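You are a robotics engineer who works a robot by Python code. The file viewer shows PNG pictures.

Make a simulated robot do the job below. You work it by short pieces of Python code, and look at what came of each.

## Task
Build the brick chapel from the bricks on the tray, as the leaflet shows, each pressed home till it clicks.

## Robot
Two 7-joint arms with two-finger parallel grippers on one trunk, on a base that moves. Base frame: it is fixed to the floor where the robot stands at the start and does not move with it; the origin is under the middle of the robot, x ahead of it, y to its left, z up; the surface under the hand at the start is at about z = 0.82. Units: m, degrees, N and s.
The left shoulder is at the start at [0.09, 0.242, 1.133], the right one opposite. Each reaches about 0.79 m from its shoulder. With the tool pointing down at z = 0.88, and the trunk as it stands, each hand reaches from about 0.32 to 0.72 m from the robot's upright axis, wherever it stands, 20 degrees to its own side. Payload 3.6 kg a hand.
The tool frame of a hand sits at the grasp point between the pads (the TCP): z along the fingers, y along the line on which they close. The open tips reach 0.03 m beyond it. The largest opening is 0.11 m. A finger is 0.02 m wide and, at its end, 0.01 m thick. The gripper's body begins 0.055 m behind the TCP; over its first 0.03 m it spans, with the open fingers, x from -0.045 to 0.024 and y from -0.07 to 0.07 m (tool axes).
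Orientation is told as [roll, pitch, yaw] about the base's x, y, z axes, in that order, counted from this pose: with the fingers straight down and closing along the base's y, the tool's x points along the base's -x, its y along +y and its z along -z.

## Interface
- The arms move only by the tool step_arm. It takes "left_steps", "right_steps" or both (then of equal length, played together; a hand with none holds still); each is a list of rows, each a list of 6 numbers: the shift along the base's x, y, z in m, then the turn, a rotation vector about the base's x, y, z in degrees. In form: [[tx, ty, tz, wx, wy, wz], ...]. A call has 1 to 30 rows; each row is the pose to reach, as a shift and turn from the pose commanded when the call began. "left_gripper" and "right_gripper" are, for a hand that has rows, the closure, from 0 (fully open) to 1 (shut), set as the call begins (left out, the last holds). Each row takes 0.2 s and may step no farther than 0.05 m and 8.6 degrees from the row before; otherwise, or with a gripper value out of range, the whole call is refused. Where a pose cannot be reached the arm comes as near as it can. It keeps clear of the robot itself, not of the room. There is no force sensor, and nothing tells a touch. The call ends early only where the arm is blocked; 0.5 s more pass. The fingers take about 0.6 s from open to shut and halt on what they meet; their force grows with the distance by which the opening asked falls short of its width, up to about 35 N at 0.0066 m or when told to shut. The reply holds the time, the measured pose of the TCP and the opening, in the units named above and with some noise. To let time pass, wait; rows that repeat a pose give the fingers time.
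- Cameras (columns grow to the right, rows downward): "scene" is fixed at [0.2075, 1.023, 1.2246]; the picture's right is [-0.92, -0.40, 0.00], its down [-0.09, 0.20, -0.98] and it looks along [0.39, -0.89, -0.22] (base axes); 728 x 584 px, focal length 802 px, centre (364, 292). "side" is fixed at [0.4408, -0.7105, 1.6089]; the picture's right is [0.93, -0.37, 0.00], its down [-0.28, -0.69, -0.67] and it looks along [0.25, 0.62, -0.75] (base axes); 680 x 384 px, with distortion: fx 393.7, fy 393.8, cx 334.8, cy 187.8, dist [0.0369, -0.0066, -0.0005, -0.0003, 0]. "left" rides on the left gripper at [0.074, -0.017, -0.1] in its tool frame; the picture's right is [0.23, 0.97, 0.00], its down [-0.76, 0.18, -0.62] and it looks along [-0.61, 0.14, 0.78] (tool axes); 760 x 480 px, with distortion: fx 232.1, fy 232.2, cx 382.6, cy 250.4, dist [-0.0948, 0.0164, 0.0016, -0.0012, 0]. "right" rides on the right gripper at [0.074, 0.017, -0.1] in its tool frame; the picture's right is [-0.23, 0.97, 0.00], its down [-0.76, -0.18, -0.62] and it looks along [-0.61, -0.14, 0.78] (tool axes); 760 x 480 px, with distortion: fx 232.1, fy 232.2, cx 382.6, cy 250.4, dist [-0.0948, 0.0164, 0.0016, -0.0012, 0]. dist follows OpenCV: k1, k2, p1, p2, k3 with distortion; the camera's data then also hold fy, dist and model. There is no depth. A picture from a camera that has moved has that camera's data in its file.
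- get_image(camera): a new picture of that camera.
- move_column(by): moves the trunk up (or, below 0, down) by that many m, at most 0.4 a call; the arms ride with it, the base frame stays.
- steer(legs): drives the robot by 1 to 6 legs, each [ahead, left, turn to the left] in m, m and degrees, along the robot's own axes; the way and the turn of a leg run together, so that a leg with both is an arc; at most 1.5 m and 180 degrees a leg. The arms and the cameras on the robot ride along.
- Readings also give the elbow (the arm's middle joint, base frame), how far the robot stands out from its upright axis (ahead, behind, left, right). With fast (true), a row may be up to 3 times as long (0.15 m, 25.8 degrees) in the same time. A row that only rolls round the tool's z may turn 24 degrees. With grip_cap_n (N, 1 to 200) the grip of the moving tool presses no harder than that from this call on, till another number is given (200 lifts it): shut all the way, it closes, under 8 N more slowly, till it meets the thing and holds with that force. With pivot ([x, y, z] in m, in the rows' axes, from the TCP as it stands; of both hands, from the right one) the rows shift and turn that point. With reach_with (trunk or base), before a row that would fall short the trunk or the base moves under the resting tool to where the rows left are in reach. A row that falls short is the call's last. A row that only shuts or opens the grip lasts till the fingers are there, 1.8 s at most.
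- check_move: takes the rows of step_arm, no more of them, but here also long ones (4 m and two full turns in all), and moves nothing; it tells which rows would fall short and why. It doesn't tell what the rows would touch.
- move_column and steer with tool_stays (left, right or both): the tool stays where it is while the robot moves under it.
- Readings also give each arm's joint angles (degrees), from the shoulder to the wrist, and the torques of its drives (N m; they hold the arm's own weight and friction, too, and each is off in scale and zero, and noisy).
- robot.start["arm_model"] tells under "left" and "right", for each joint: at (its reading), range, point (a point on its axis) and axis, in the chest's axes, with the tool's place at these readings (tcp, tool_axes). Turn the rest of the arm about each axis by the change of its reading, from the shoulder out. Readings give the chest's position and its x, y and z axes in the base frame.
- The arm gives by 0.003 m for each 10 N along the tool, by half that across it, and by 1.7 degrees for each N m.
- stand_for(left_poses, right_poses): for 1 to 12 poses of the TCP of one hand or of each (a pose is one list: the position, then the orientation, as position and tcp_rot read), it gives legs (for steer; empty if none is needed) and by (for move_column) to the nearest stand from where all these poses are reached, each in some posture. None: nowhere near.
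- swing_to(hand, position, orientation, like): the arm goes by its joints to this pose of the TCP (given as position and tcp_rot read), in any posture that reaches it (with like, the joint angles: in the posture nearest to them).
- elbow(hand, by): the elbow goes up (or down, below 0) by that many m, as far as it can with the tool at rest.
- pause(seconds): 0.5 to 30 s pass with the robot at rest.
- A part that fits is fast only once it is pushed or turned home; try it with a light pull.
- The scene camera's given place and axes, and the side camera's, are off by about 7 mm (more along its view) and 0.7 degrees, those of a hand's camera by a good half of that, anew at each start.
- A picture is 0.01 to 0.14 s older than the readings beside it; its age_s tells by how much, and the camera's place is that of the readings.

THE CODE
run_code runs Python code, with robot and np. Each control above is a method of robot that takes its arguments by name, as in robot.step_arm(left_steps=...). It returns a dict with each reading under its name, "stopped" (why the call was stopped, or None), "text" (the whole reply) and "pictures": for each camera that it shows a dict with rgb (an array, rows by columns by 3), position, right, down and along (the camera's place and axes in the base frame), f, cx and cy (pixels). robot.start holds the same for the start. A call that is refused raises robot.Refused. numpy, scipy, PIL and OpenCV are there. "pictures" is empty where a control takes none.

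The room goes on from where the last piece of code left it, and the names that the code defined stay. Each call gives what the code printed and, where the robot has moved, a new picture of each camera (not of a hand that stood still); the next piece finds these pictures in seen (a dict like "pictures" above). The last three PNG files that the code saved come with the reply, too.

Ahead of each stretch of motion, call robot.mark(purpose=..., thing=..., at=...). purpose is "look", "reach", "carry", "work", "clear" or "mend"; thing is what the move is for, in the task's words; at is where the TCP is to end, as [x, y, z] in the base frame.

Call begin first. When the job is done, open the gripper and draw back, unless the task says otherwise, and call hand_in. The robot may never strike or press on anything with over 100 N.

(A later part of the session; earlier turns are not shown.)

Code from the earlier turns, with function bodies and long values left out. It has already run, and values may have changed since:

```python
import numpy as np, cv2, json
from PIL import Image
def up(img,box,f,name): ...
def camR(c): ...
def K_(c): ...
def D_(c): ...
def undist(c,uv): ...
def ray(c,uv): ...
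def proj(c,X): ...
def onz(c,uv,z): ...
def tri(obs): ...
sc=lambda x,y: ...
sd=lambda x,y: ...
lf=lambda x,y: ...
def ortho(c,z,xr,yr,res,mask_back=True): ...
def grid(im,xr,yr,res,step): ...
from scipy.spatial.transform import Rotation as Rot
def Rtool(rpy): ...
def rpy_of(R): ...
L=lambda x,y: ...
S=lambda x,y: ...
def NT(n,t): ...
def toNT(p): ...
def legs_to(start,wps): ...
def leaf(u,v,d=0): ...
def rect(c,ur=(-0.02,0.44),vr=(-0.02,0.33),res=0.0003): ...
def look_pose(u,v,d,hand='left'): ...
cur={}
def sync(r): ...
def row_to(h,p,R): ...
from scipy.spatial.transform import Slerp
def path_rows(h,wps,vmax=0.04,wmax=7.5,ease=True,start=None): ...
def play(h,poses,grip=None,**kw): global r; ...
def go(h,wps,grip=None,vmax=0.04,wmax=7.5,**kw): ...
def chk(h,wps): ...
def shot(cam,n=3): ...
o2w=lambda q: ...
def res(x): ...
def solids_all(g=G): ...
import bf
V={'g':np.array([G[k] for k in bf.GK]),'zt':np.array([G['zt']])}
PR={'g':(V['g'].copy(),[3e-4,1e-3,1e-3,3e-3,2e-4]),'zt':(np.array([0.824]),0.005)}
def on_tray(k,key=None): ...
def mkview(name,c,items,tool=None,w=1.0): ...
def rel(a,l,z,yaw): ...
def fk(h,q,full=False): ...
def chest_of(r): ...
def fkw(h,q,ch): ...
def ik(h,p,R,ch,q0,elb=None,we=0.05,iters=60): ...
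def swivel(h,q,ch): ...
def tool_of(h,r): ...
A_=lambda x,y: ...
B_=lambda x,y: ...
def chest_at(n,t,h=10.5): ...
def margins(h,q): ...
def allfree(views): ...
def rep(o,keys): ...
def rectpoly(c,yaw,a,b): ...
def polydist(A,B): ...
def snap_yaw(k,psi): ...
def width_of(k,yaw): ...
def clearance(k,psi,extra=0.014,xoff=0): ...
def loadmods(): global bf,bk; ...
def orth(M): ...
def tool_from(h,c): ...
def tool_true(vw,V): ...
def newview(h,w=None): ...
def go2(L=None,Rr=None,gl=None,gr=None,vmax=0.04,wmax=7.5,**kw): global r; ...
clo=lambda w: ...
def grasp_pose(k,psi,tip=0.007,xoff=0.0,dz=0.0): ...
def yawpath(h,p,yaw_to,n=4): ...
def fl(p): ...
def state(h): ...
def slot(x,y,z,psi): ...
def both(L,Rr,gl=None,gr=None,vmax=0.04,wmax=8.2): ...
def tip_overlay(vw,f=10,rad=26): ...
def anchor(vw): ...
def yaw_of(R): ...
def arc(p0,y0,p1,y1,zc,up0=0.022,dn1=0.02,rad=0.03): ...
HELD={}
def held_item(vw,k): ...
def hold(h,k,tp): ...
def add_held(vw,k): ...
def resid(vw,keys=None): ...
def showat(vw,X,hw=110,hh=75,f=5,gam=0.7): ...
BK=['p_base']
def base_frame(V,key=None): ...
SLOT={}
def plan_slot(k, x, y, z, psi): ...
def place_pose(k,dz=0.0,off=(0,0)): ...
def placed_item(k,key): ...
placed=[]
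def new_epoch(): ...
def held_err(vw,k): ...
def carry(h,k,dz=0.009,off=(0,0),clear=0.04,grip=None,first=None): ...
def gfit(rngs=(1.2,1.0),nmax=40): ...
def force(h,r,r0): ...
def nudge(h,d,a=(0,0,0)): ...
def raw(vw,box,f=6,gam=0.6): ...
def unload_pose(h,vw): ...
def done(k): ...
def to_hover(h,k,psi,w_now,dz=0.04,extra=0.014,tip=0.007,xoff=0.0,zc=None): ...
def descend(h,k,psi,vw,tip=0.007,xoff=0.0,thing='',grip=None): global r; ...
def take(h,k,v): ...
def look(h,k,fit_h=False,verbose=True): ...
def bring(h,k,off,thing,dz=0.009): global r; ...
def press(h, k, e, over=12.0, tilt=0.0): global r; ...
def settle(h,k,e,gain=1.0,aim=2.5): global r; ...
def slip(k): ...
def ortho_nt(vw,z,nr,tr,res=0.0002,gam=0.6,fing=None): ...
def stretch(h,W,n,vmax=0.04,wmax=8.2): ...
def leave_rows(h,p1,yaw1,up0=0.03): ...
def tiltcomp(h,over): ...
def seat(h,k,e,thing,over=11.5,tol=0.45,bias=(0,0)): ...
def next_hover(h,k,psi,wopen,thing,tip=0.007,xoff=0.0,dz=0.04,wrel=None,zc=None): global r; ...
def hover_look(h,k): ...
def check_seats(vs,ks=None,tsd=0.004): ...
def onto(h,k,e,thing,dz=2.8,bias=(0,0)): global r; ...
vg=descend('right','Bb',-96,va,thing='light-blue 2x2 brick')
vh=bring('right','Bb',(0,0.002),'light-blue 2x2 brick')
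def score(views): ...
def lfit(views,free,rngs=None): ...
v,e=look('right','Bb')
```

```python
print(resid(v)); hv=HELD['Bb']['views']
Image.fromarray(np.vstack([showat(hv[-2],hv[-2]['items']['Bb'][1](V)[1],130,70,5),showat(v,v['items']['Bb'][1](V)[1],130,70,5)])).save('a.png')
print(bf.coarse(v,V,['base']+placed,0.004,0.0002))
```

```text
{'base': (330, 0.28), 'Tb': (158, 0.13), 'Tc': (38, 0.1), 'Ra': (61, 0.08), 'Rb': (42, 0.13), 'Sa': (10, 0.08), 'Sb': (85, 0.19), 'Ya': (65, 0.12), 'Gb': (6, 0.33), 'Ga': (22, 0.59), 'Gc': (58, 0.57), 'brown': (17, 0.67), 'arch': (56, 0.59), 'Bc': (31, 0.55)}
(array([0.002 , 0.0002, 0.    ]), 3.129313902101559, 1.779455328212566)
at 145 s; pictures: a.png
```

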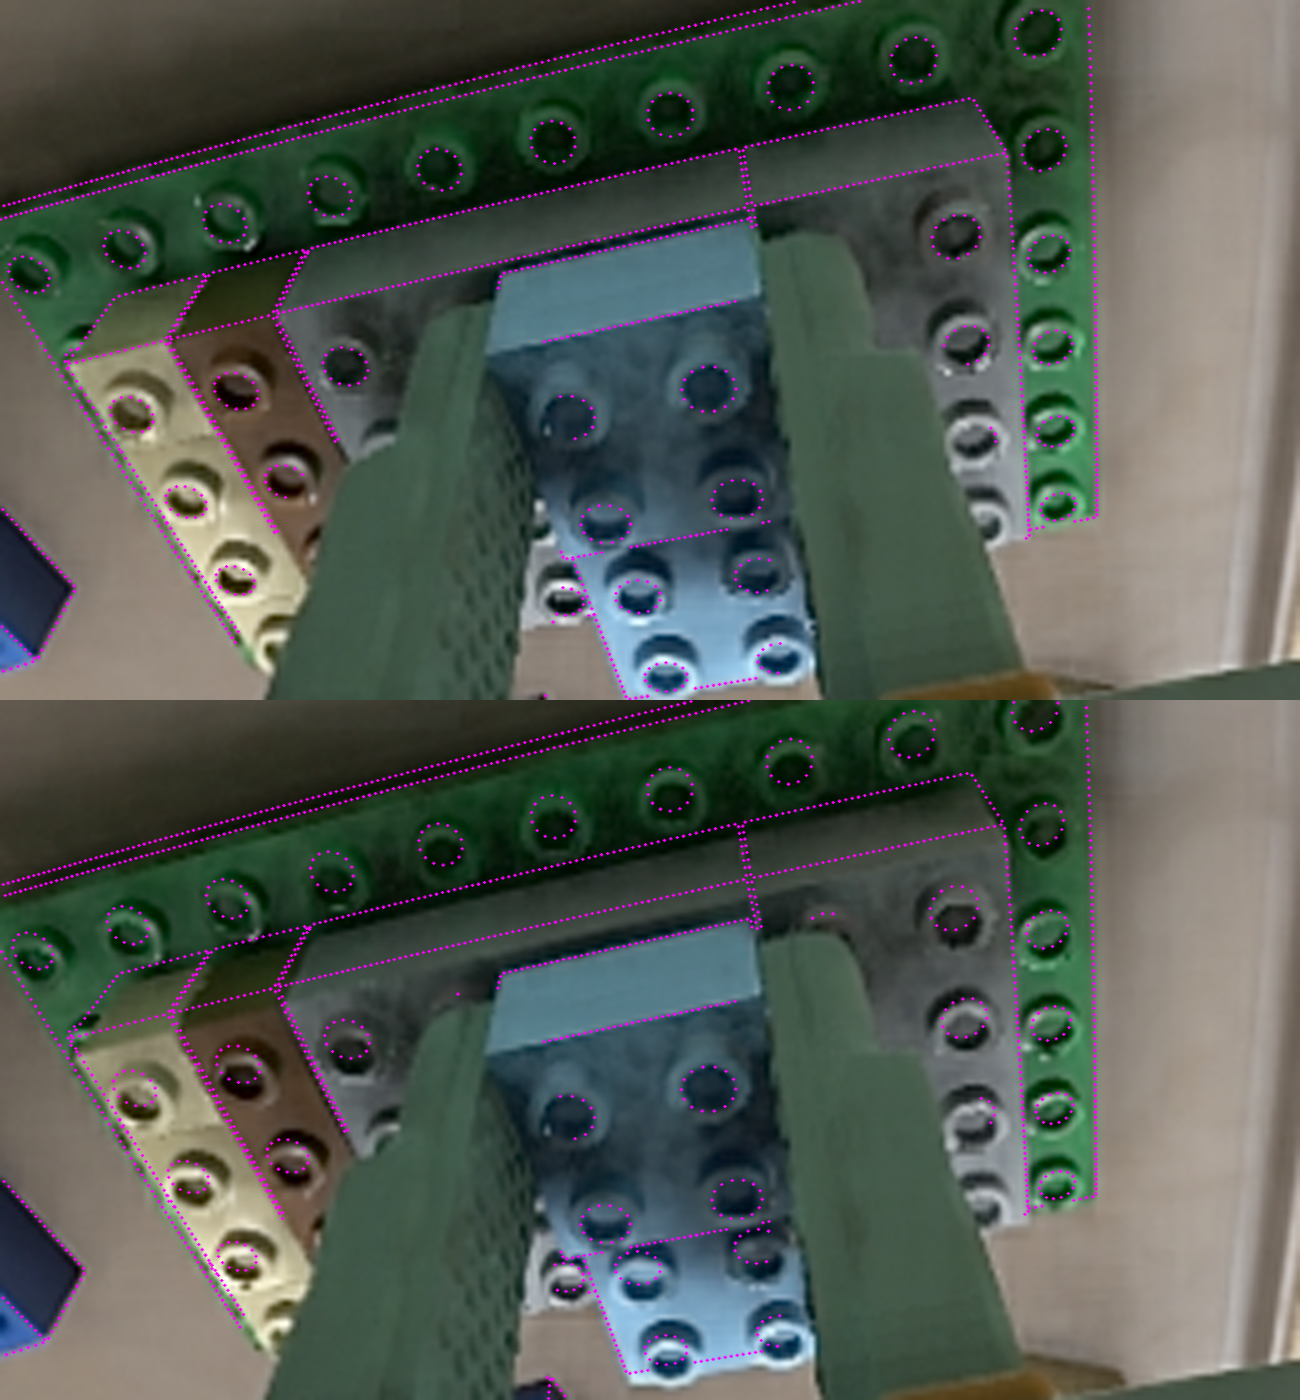

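```python
def lfit(views,free,rngs=None):
    keys=list(dict.fromkeys(free+[v['id'] for v in views]))
    if rngs: return bf.fit(views,V,keys,PR,rngs)
    V0={k:V[k].copy() for k in keys}; best=None; fine=(1.5,1.3,1.3,1.3,1.0)
    def keep():
        nonlocal best
        sc_=score(views)
        if best is None or sc_>best[0]: best=(sc_,{k:V[k].copy() for k in keys})
    for sched in((3.5,2.5,2)+fine,fine):
        for k in keys: V[k]=V0[k].copy()
        bf.fit(views,V,keys,PR,sched); keep()
    vw=views[-1]
    groups=[(k,['base']+placed) for k in free if k.startswith('p_base')]+[(k,[k[2:]]) for k in free if k.startswith(('p_','h_')) and not k.startswith('p_base')]
    for key,nms in groups:
        V.update({k:x.copy() for k,x in best[1].items()})
        try: d=bf.coarse(vw,V,nms,0.005,0.00025)[0]
        except Exception as ex: continue
        if np.linalg.norm(d)<0.0003: continue
        if key.startswith('h_'): V[key][:3]+=d@tool_true(vw,V)[1]
        else: V[key][:2]+=d[:2]
        bf.fit(views,V,keys,PR,fine); keep()
    V.update(best[1]); return bf.fit(views,V,keys,PR,(1.0,))
o=lfit([v],[BK[0]]); e=held_err(v,'Bb'); print(e,o['mad'],V[BK[0]],resid(v,['base']+placed))
```

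```text
(array([-0.25,  0.12,  7.12]), array([ 0.23,  0.15, -0.13])) 0.3317205750351129 [  0.6133   0.1225 -79.6683] {'base': (381, 0.26), 'Gb': (8, 0.17), 'Ga': (73, 0.32), 'Gc': (83, 0.33), 'brown': (24, 0.83), 'arch': (62, 0.5), 'Bc': (40, 0.59)}
at 145 s; pictures: none, as the robot has not moved
```

```python
v,e=look('right','Bb'); print(resid(v))
Image.fromarray(showat(v,v['items']['Bb'][1](V)[1],130,70,5)).save('a.png')
```

```text
held err [-0.25  0.12  7.12] [ 0.23  0.15 -0.13] | true-cmd [ 0.53 -1.19  1.63] [-0.13 -0.06 -0.13] | hand [-3.7  0.2 34.8] [0.  0.3 0. ] | base [  0.6133   0.1225 -79.6657] mad 0.33 open 0.0307
{'base': (380, 0.26), 'Tb': (158, 0.12), 'Tc': (38, 0.08), 'Ra': (61, 0.1), 'Rb': (42, 0.14), 'Sa': (9, 0.08), 'Sb': (84, 0.22), 'Ya': (66, 0.2), 'Gb': (8, 0.17), 'Ga': (74, 0.31), 'Gc': (83, 0.33), 'brown': (23, 0.78), 'arch': (62, 0.49), 'Bc': (39, 0.58)}
at 145 s; pictures: a.png
```

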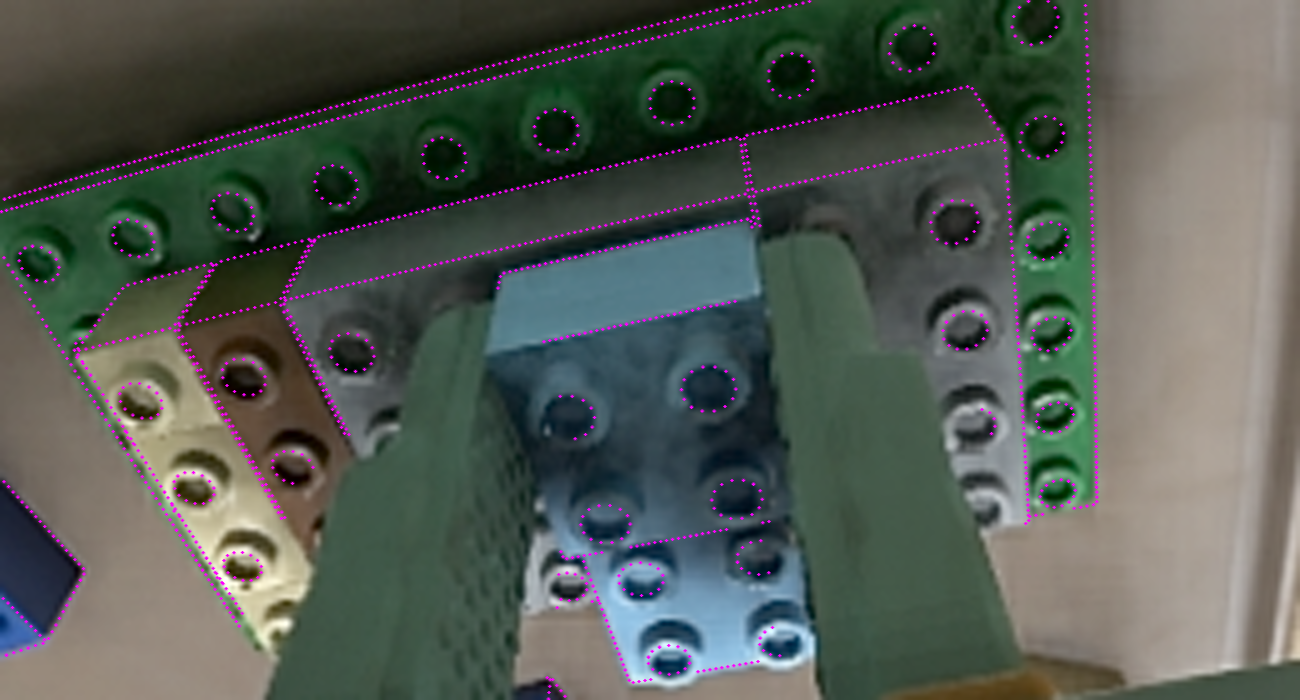

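```python
robot.mark(purpose='work',thing='light-blue 2x2 brick',at=fl(place_pose('Bb')[0]))
r=play('right',[nudge('right',[0.2,0.1,-2.3]),nudge('right',[0.2,0.1,-4.6])]); v,e=look('right','Bb')
def finish(h,k,e,over):
    v,e=press(h,k,e,over,tiltcomp(h,over)); print('slip px',slip(k),'SEATED' if abs(e[0][2])<0.8 else 'NOT SEATED')
    Image.fromarray(showat(v,v['items'][k][1](V)[1],130,80,4)).save('b.png'); return v,e
if e[0][2]<3.8 and np.abs(e[0][:2]).max()<0.6: v,e=finish('right','Bb',e,9)
```

```text
held err [0.22 0.59 4.23] [-0.01  0.09 -0.  ] | true-cmd [ 0.67 -0.56  3.32] [-0.07 -0.3  -0.13] | hand [-3.7  0.2 34.8] [0.  0.3 0. ] | base [  0.6139   0.1229 -79.7957] mad 0.23 open 0.0307
at 146 s; pictures: scene, right, side
```

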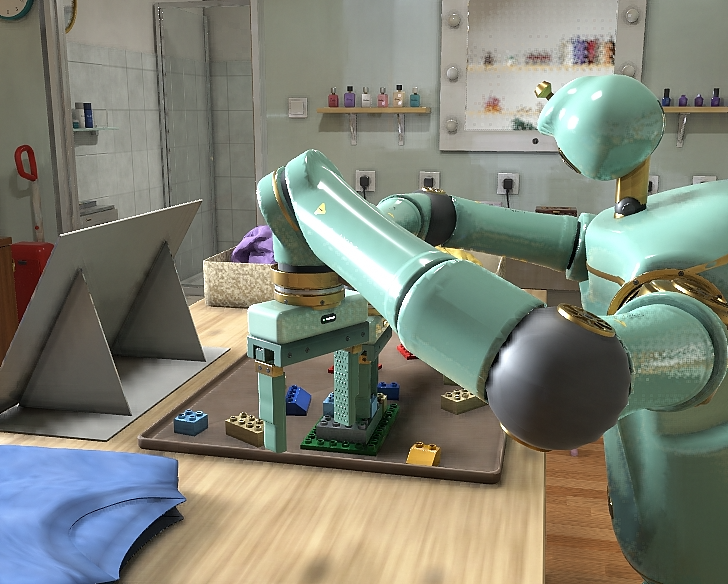

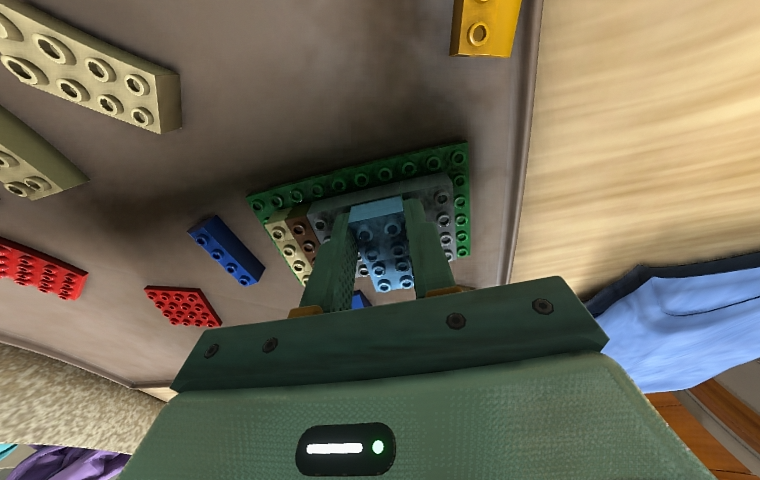

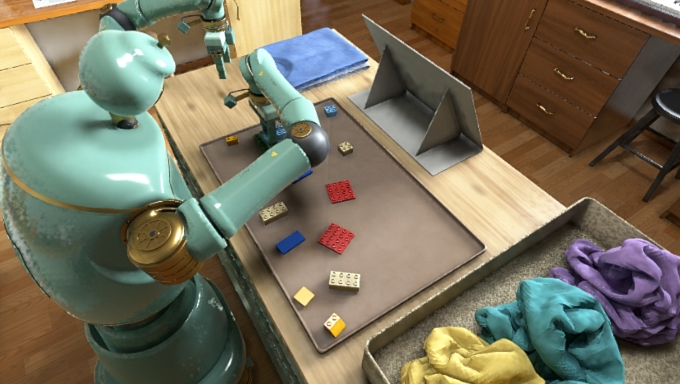

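```python
V[vg['id']]=np.zeros(6); o=lfit([vg],[]); print(o['mad'])
def refit_view(vw,ks):
    best=None
    for d in ([0,0,0],[0,0,1.2],[0,0,-1.2],[0,1.2,0],[0,-1.2,0],[1.2,0,0],[-1.2,0,0]):
        V[vw['id']]=np.r_[np.array(d)/1000,0,0,0]; o=bf.fit([vw],V,[vw['id']],PR,(1.5,1.3,1.3,1.3,1.0)); sc_=score([vw])
        if best is None or sc_>best[0]: best=(sc_,V[vw['id']].copy(),o['mad'])
    V[vw['id']]=best[1]; return best
print(refit_view(vg,None)); p,R=tool_true(vg,V); ph=(np.r_[V['p_Bb'][:2],V['zt'][0]]-p)@R; print('in hand',ph)
V['h_Bb'][:3]=[ph[0],0,ph[2]]; PR['h_Bb']=(V['h_Bb'].copy(),PR['h_Bb'][1]); lfit([vh],['h_Bb']); e=held_err(v,'Bb'); print(V['h_Bb'],e)
if e[0][2]<3.8 and np.abs(e[0][:2]).max()<0.5: v,e=finish('right','Bb',e,9)
```

```text
0.26764731653823776
(265.07758012533037, array([ 0.0009, -0.0012,  0.0002,  0.0008, -0.0048,  0.0005]), 0.3701429858400901)
in hand [-0.0039  0.0015  0.0346]
[-0.0036  0.0002  0.0348  0.0003  0.0075  0.0005] (array([0.22, 0.62, 4.19]), array([ 0.13,  0.09, -0.03]))
at 146 s; pictures: none, as the robot has not moved
```

```python
print(vg['meas'].keys())
V[vg['id']]=np.zeros(6); o=lfit([vg],[]); p,R=tool_true(vg,V); print(o['mad'],score([vg]),V[vg['id']]*1000,(np.r_[V['p_Bb'][:2],V['zt'][0]]-p)@R,resid(vg))
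Image.fromarray(bf.show(vg,V,(0,0,760,330),2)).save('a.png')
```

```text
dict_keys(['Td', 'Bb', 'Ra', 'Rb', 'tileB', 'tileY'])
0.26764731653823776 347.65593370132166 [ 0.7475 -1.0575 -0.9852  1.9292 -1.1935  1.1527] [-0.0045  0.0009  0.0356] {'Td': (4, 0.24), 'Bb': (134, 0.22), 'Ra': (129, 0.27), 'Rb': (263, 0.14), 'tileB': (57, 0.18), 'tileY': (3, 0.04)}
at 146 s; pictures: a.png
```

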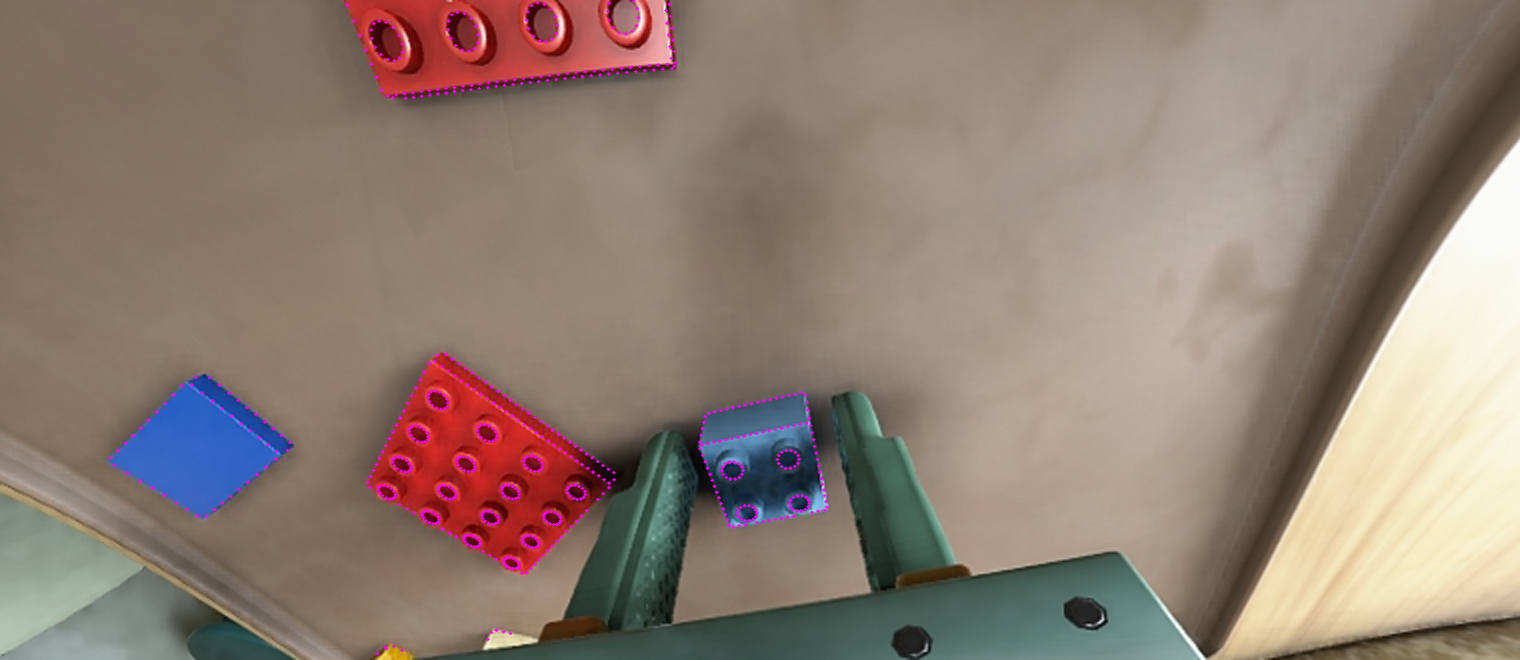

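```python
ph=(np.r_[V['p_Bb'][:2],V['zt'][0]]-p)@R
V['h_Bb'][:3]=[ph[0],0,ph[2]]; PR['h_Bb']=(V['h_Bb'].copy(),PR['h_Bb'][1]); lfit([vh],['h_Bb']); e=held_err(v,'Bb'); print(V['h_Bb'],e)
if e[0][2]<3.8 and np.abs(e[0][:2]).max()<0.5: v,e=finish('right','Bb',e,9)
```

```text
[-0.0041  0.0001  0.0357  0.0007  0.0093  0.0005] (array([0.05, 0.18, 3.36]), array([ 0.23,  0.11, -0.03]))
right pos [0.591, 0.1345, 0.8838] rot [0.0, 0.1, 10.2] open 0.0307 q [120.3, -3.0, -90.2, 85.4, -114.6, 109.6, -126.3] elbow [0.6103, -0.1546, 1.0692] err mm [ 0.7 -1.1  0.8] t 146.9
held err [0.11 0.16 1.4 ] [ 0.61  0.09 -0.04] | true-cmd [ 0.78 -0.56  2.22] [-0.05  0.08 -0.16] | hand [-4.1  0.1 35.7] [0.  0.5 0. ] | base [  0.6138   0.1228 -79.8098] mad 0.23 open 0.0307
slip px (0.96, array([-0.01,  0.03], dtype=float32)) NOT SEATED
at 147 s; pictures: scene, side, b.png
```

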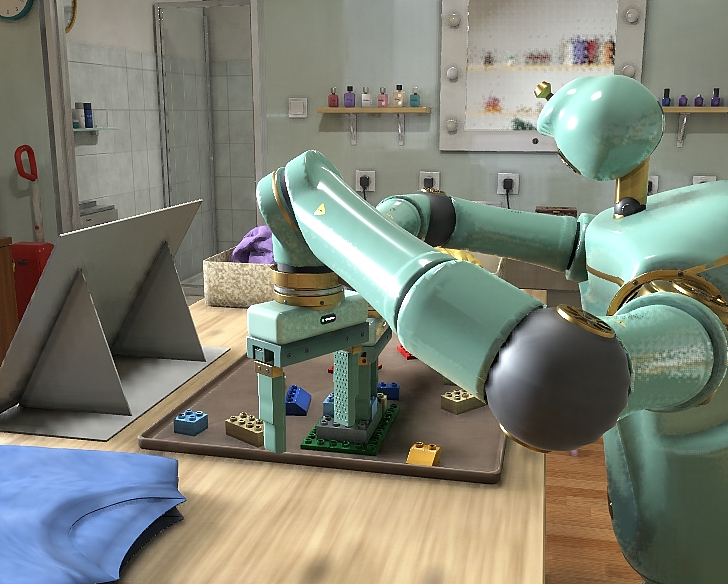

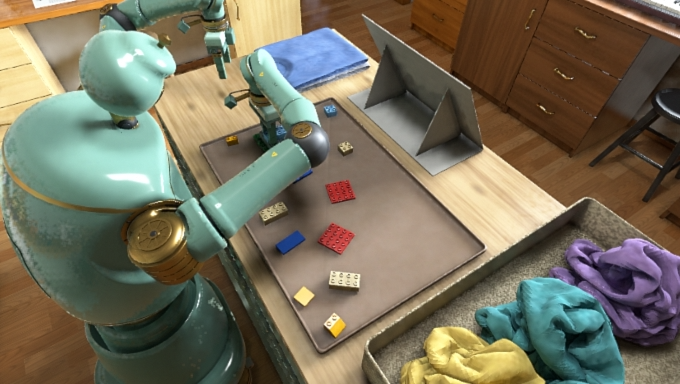

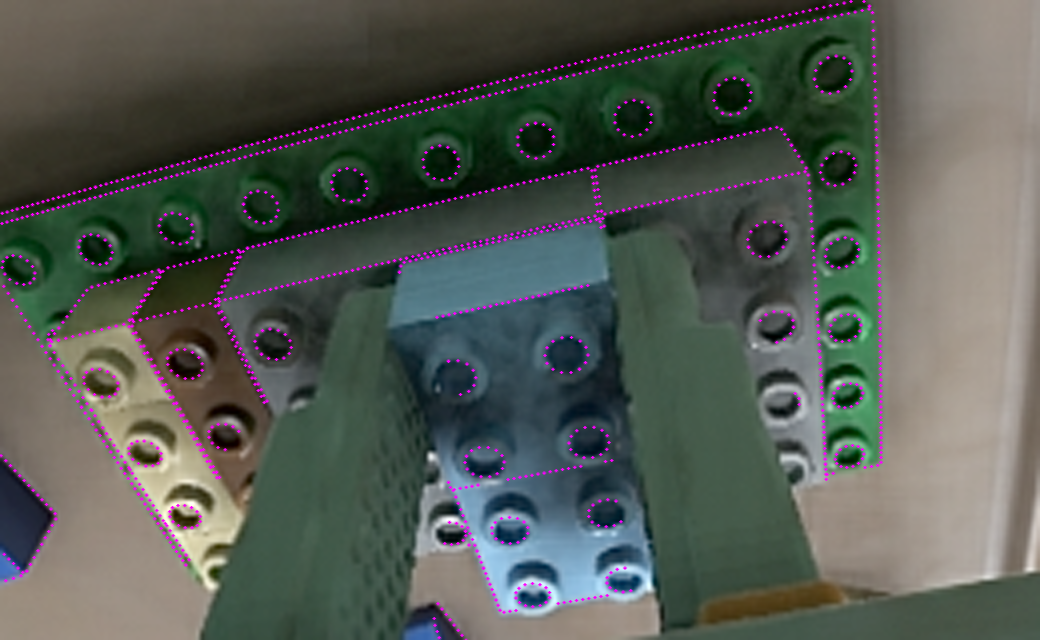

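```python
hv=HELD['Bb']['views']
Image.fromarray(np.hstack([raw(hv[-2],(325,180,435,300),7,0.6),raw(hv[-1],(325,180,435,300),7,0.6)])).save('a.png')
print(force('right',r,r)); 
vv=dict(v); vv['use']=None; sv=PR['h_Bb']; h0=V['h_Bb'].copy(); PR['h_Bb']=(h0,[0.003,0.002,0.003]+[np.radians(0.3)]*3)
o=lfit([vv],['h_Bb']); print(V['h_Bb'],o['sd']['h_Bb'],held_err(v,'Bb')); PR['h_Bb']=sv; V['h_Bb']=h0
SC=shot('scene'); up(SC['rgb'],(300,380,410,455),10,'b.png')
```

```text
(array([0., 0., 0.]), array([0., 0., 0.]))
[-0.0043 -0.      0.0359  0.0015  0.0082 -0.0005] [0.0005 0.0002 0.0008 0.005  0.0047 0.0047] (array([ 0.  , -0.06,  1.14]), array([0.55, 0.14, 0.02]))
at 147 s; pictures: a.png, b.png
```

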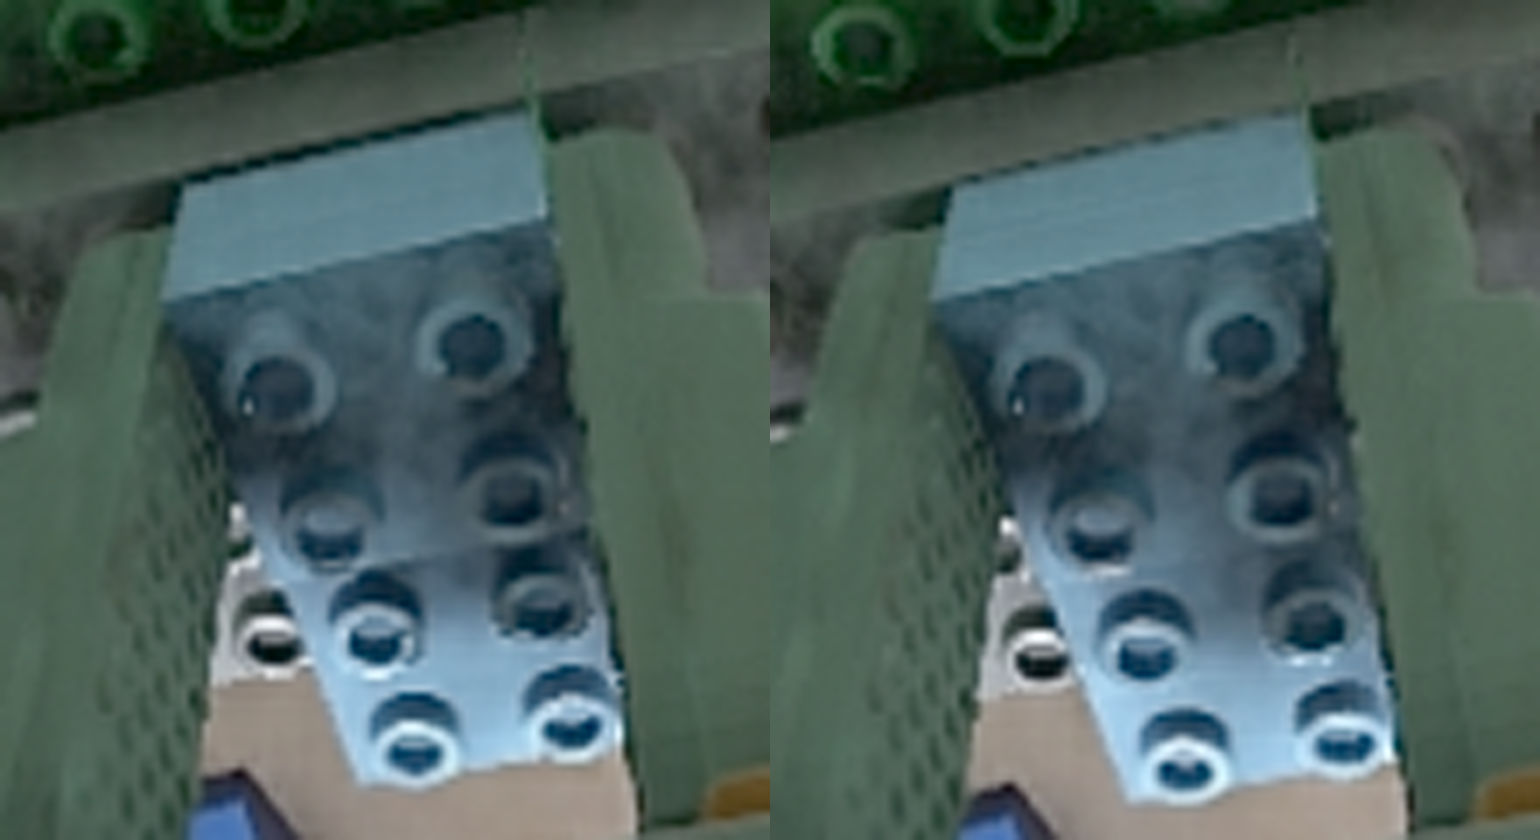

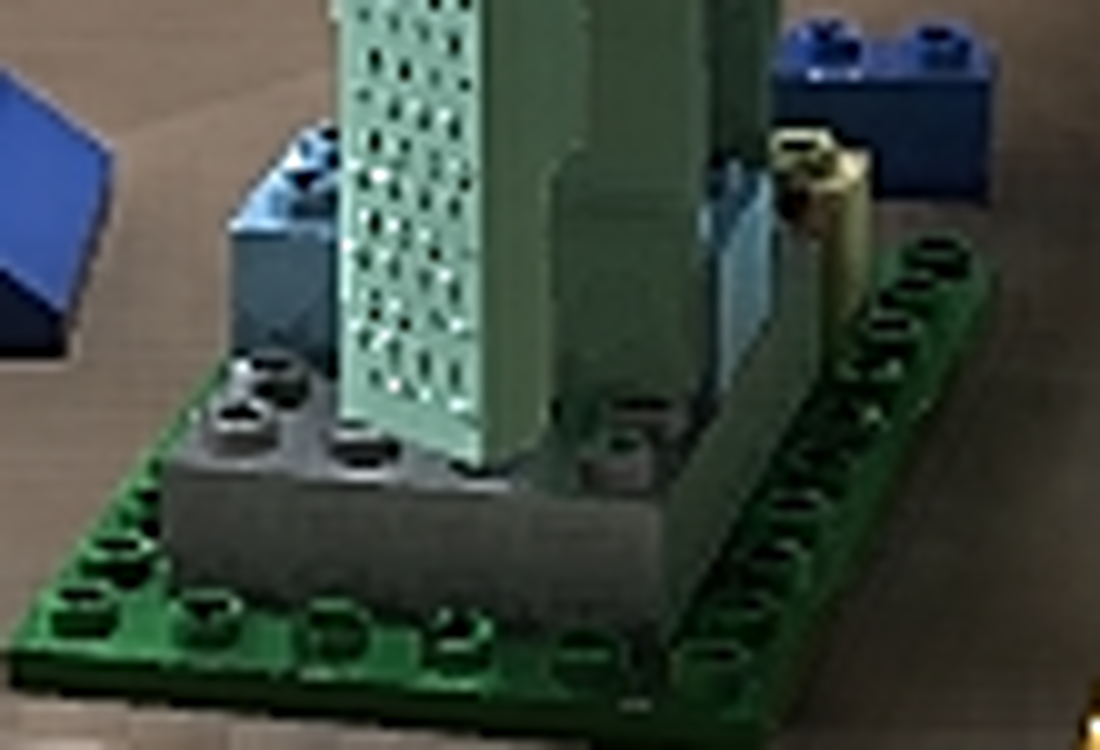

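```python
hc=HELD['Bc']['views']
Image.fromarray(np.hstack([raw(hc[-2],(335,180,425,240),6,0.6),raw(hc[-1],(335,180,425,240),6,0.6),raw(hv[-1],(335,180,425,240),6,0.6)])).save('a.png')
def tip_img(vw,f=12,rad=22):
    return tip_overlay(vw,f,rad)
Image.fromarray(tip_overlay(hv[-1],12,28)).save('b.png')
print(V['zt'],V['cam_right'],V['cam_left'])
```

```text
[0.8232] [ 0.0016 -0.004   0.0046  0.0008 -0.0032  0.0074] [ 0.0009 -0.0007 -0.0048  0.0014 -0.0006 -0.0039]
at 147 s; pictures: a.png, b.png
```

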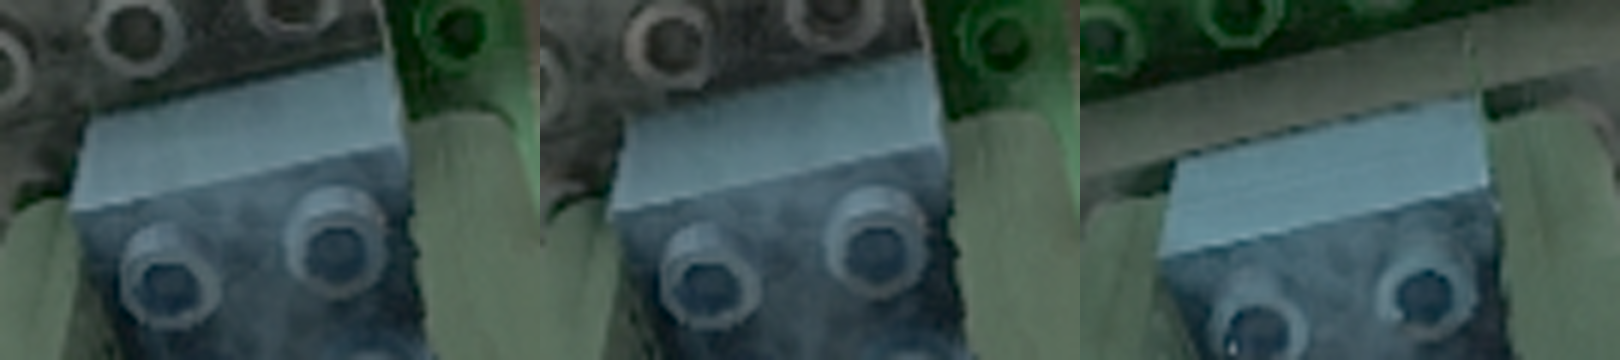

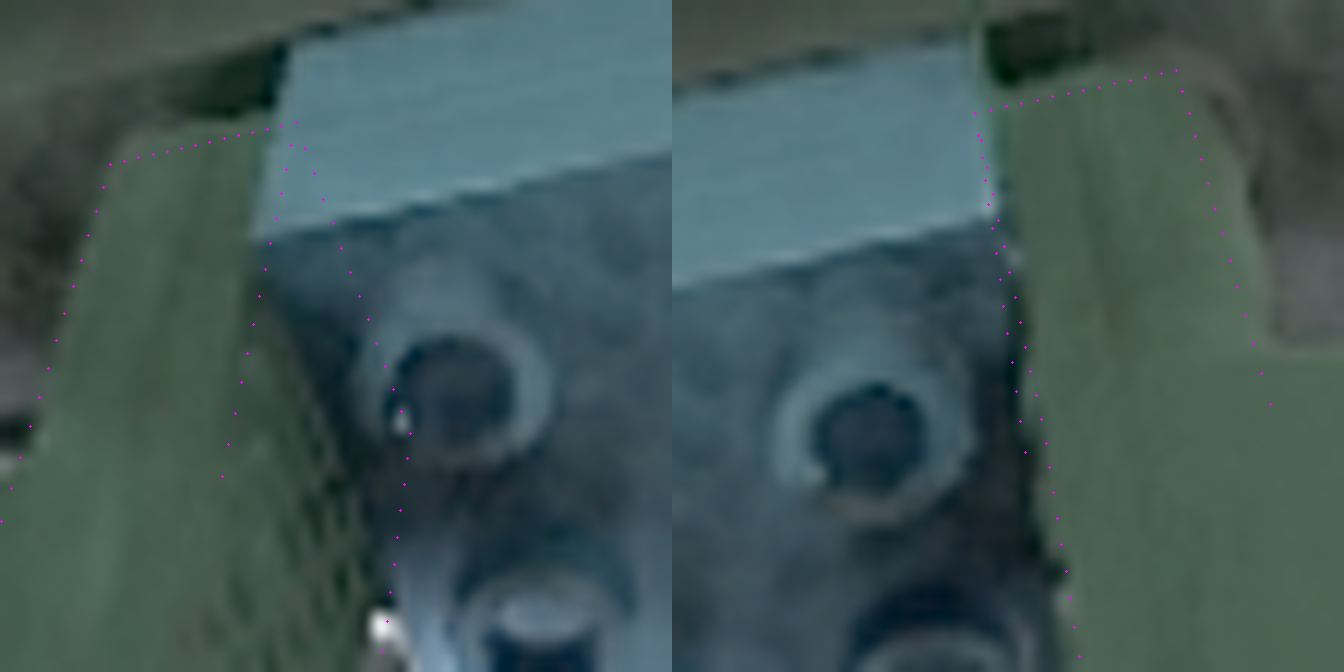

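```python
robot.mark(purpose='mend',thing='light-blue 2x2 brick',at=fl(cur['right'][0]+[0,0,0.004]))
Rb,_=base_frame(V); p_before=v['items']['Bb'][1](V)[1]
r=play('right',[nudge('right',[0,0,1.0]),nudge('right',[0,-3,5.5])],grip=clo(0.038))
r=play('right',[cur['right']],grip=1.0); state('right')
new_epoch(); v2=newview('right'); add_held(v2,'Bb'); v2['use']=[j for j in v2['items'] if j!='Bb']; lfit([v2],[BK[0]])
p,R=tool_true(v2,V); Rb,pb=base_frame(V); ph=(pb+Rb@(SLOT['Bb']['p']+[0,0,0.0014])-p)@R; print(ph)
V['h_Bb'][:3]=ph; PR['h_Bb']=(V['h_Bb'].copy(),[0.0008,0.0007,0.0002]+[np.radians(0.5)]*3); v2['use']=None; lfit([v2],['h_Bb',BK[0]]); e=held_err(v2,'Bb'); print(e,V['h_Bb'])
v,e=finish('right','Bb',e,9)
Image.fromarray(np.hstack([raw(v2,(335,170,425,260),8,0.6),raw(v,(335,170,425,260),8,0.6)])).save('a.png')
```

```text
right pos [0.5925, 0.1357, 0.8907] rot [0.1, -0.3, 10.2] open 0.0305 q [121.0, -3.2, -90.1, 85.0, -114.3, 109.8, -126.7] elbow [0.6073, -0.1512, 1.0735] err mm [-0.7 -0.5  2.2] t 149.0
[-0.0021  0.      0.0411]
(array([-0.04, -0.12,  1.38]), array([-0.2 ,  0.14,  0.11])) [-0.0022 -0.      0.0411  0.0029  0.0019 -0.0013]
right pos [0.5934, 0.136, 0.889] rot [0.2, 0.1, 10.3] open 0.0305 q [121.0, -3.0, -90.1, 84.9, -113.9, 109.6, -126.7] elbow [0.6093, -0.1558, 1.0719] err mm [ 0.2 -0.2  0.6] t 150.4
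held err [ 0.06 -0.02  0.66] [0.28 0.05 0.05] | true-cmd [-0.55 -0.32  1.47] [ 0.12  0.17 -0.23] | hand [-2.2 -0.  41.1] [ 0.2  0.1 -0.1] | base [  0.6133   0.1233 -79.8596] mad 0.3 open 0.0305
slip px (0.98, array([0.01, 0.  ], dtype=float32)) SEATED
at 150 s; pictures: scene, right, side, b.png, a.png
```

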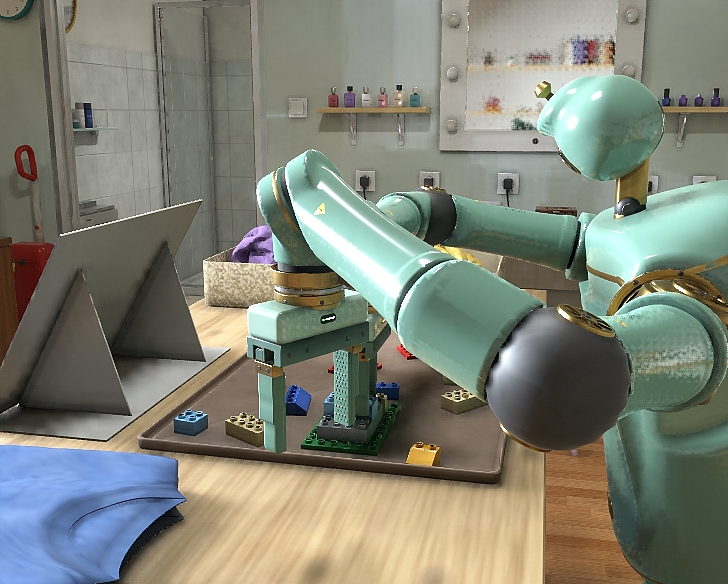

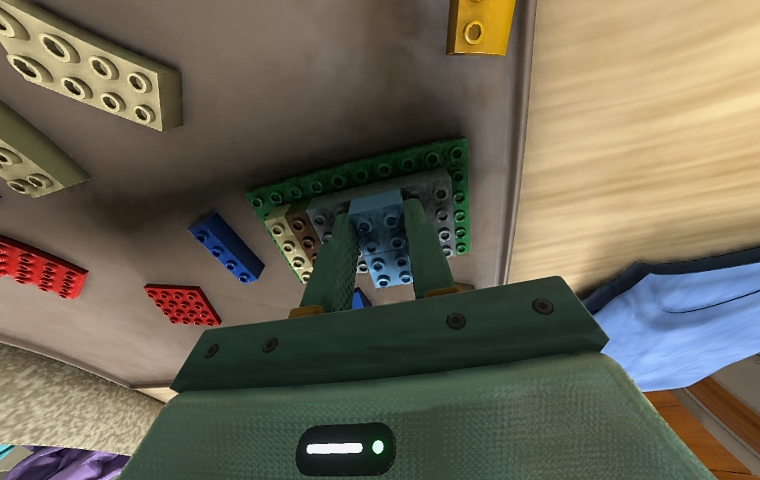

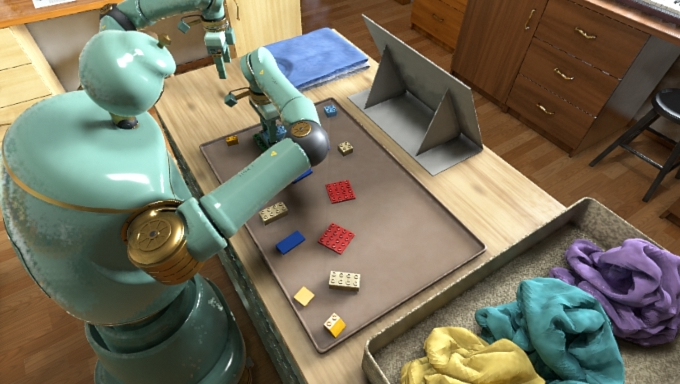

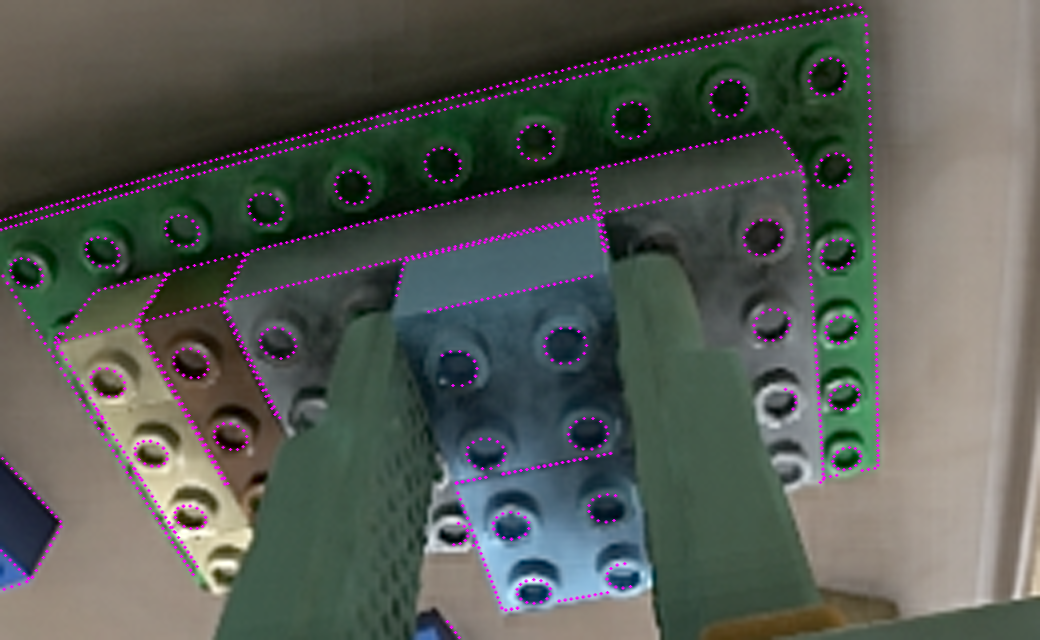

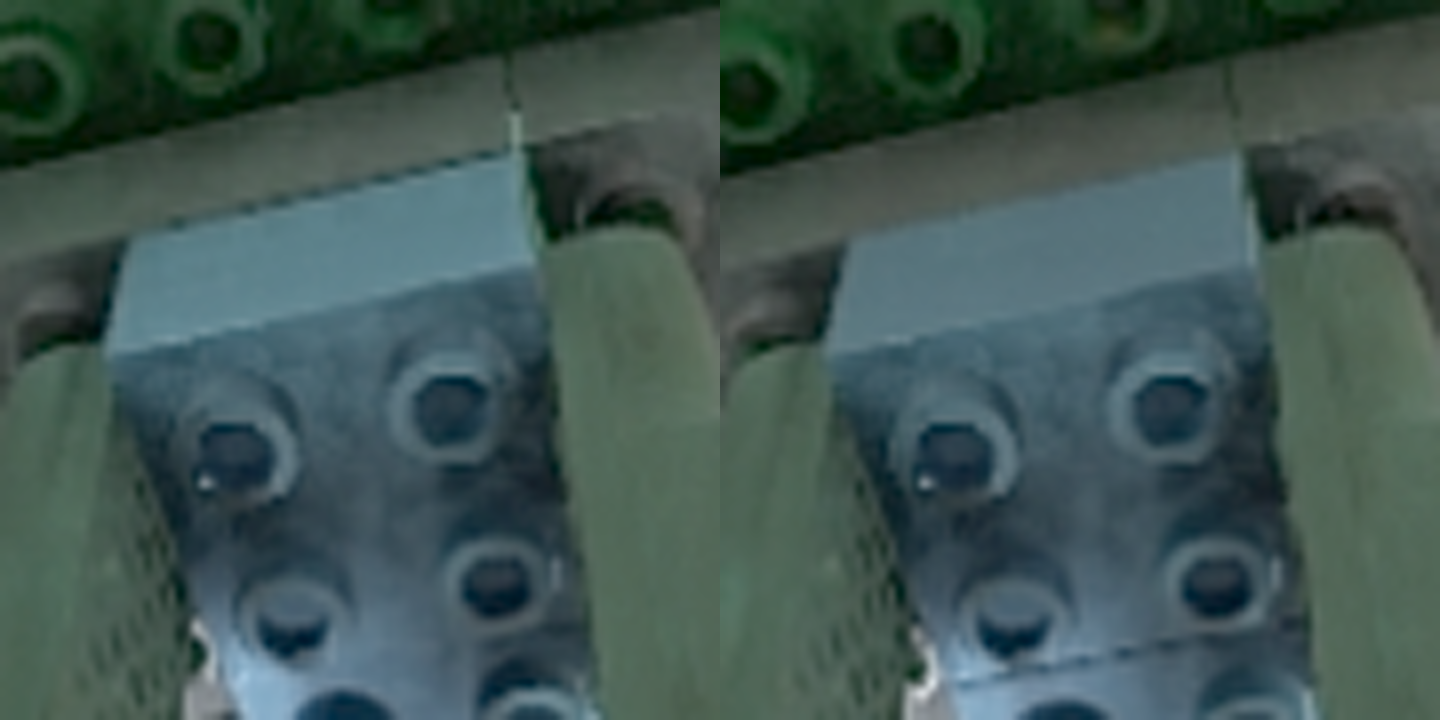

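```python
done('Bb')
HP=0.0061; HB=0.0192; HPL=0.0064
for k in placed: SLOT[k]['p'][2]=HP+(HB if k in('Bb','Bc') else 0)
TIP=0.010
def next_hover(h,k,psi,wopen,thing,tip=TIP,xoff=0.0,dz=0.032,wrel=None,zc=None):
    global r
    gp=grasp_pose(k,psi,tip,xoff,dz); p0,Ra=cur[h]
    zc=max(zc or 0,p0[2]+0.032,gp[0][2]+0.018)
    W=arc(p0,yaw_of(Ra),gp[0]+[0,0,0.008],yaw_of(gp[1]),zc,dn1=0.004)
    rows=[cur[h]]+path_rows(h,W,0.042,8.2)+[gp]
    c=chk(h,rows[1::2][:27]+[gp,grasp_pose(k,psi,tip,xoff)])
    if 'short' in c: print(c); raise SystemExit
    robot.mark(purpose='reach',thing=thing,at=fl(grasp_pose(k,psi,tip,xoff)[0]))
    r=play(h,rows,grip=clo(wopen))
    state(h); return hover_look(h,k)
def descend(h,k,psi,vw,tip=TIP,xoff=0.0,thing='',grip=None,wa=0.6):
    global r
    pt,Rt=tool_true(vw,V); print('hover true-cmd',np.round((pt-cur[h][0])*1000,1))
    cur[h]=(cur[h][0]+wa*(pt-cur[h][0]),Slerp([0,1],Rot.from_matrix([cur[h][1],Rt]))([wa]).as_matrix()[0]); gp=grasp_pose(k,psi,tip,xoff)
    robot.mark(purpose='reach',thing=thing,at=fl(gp[0]))
    hgt=cur[h][0][2]-gp[0][2]
    r=go(h,[(gp[0]+[0,0,min(0.02,hgt*0.65)],gp[1]),gp],vmax=0.018,grip=grip)
    v=newview(h); o=lfit([v],[]); old=V['p_'+k].copy(); PR['p_'+k]=(old,[0.001,0.001,1.0]); o=lfit([vw,v],['p_'+k,BK[0]],(1.3,1.3,1.0)); PR.pop('p_'+k)
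    p,R=tool_true(v,V); print('at grasp: true-cmd',np.round((p-cur[h][0])*1000,2),np.round(rpy_of(R)-rpy_of(cur[h][1]),2),'mad',round(o['mad'],2),resid(v,[k]),'in hand',np.round((np.r_[V['p_'+k][:2],V['zt'][0]]-p)@R*1000,1))
    return v
check_seats([v])
print(clearance('Tb',-38))
va=next_hover('right','Tb',-38,0.078,'tan 2x4 brick')
vg=descend('right','Tb',-38,va,thing='tan 2x4 brick')
take('right','Tb',vg); plan_slot('Tb',-0.016,0,HP+HB,-90)
vh=bring('right','Tb',(-0.002,0),'tan 2x4 brick'); check_seats([vh])
```

```text
seats: Gb 0.79(0.52), Ga 0.55(0.26), Gc 0.51(0.39), brown 0.85(0.50), arch 0.88(0.21), Bc 0.81(0.20)
(np.float64(-38.2), 0.064, [(np.float64(0.0397), 'Tc'), (np.float64(0.0444), 'base')])
right pos [0.5024, -0.0109, 0.8956] rot [0.0, 0.0, -27.8] open 0.0778 q [114.7, 18.4, -79.2, 128.3, -118.9, 119.2, -70.8] elbow [0.6251, -0.2694, 1.0479] err mm [0.5 0.2 0.4] t 153.0
hover fit 0.18 {'Tb': (201, 0.14)} moved [-0.05 -0.27  0.1 ] view [ 0.9 -0.2 -0.2  0.5  1.8 -0.3]
hover true-cmd [ 1.2 -0.5 -0.3]
at grasp: true-cmd [-0.42 -0.22 -0.31] [-0.04 -0.13 -0.07] mad 0.21 {'Tb': (231, 0.17)} in hand [-0.1  0.5 39.7]
right pos [0.6181, 0.1063, 0.8988] rot [0.0, -0.1, -79.5] open 0.0619 q [114.5, 2.0, -81.9, 87.1, -127.6, 122.0, -46.0] elbow [0.6226, -0.179, 1.0444] err mm [2.4 0.3 1.6] t 157.2
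held err [-1.81 -1.38 10.39] [-0.05  0.01  0.57] | true-cmd [0.96 0.43 1.49] [ 0.05 -0.08  0.32] | hand [-0.2  0.1 39.8] [ 0.   0.1 -0.1] | base [  0.6124   0.1235 -79.905 ] mad 0.25 open 0.0619
{'base': (301, 0.23), 'Gc': (180, 0.24), 'arch': (58, 0.16), 'Bc': (108, 0.19), 'Bb': (107, 0.16), 'Tb': (145, 0.31)}
  seats: Gc -0.06(0.24), arch 0.01(0.19), Bc -0.48(0.36), Bb 0.01(0.25)
at 157 s; pictures: scene, right, side, c.png, a.png
```

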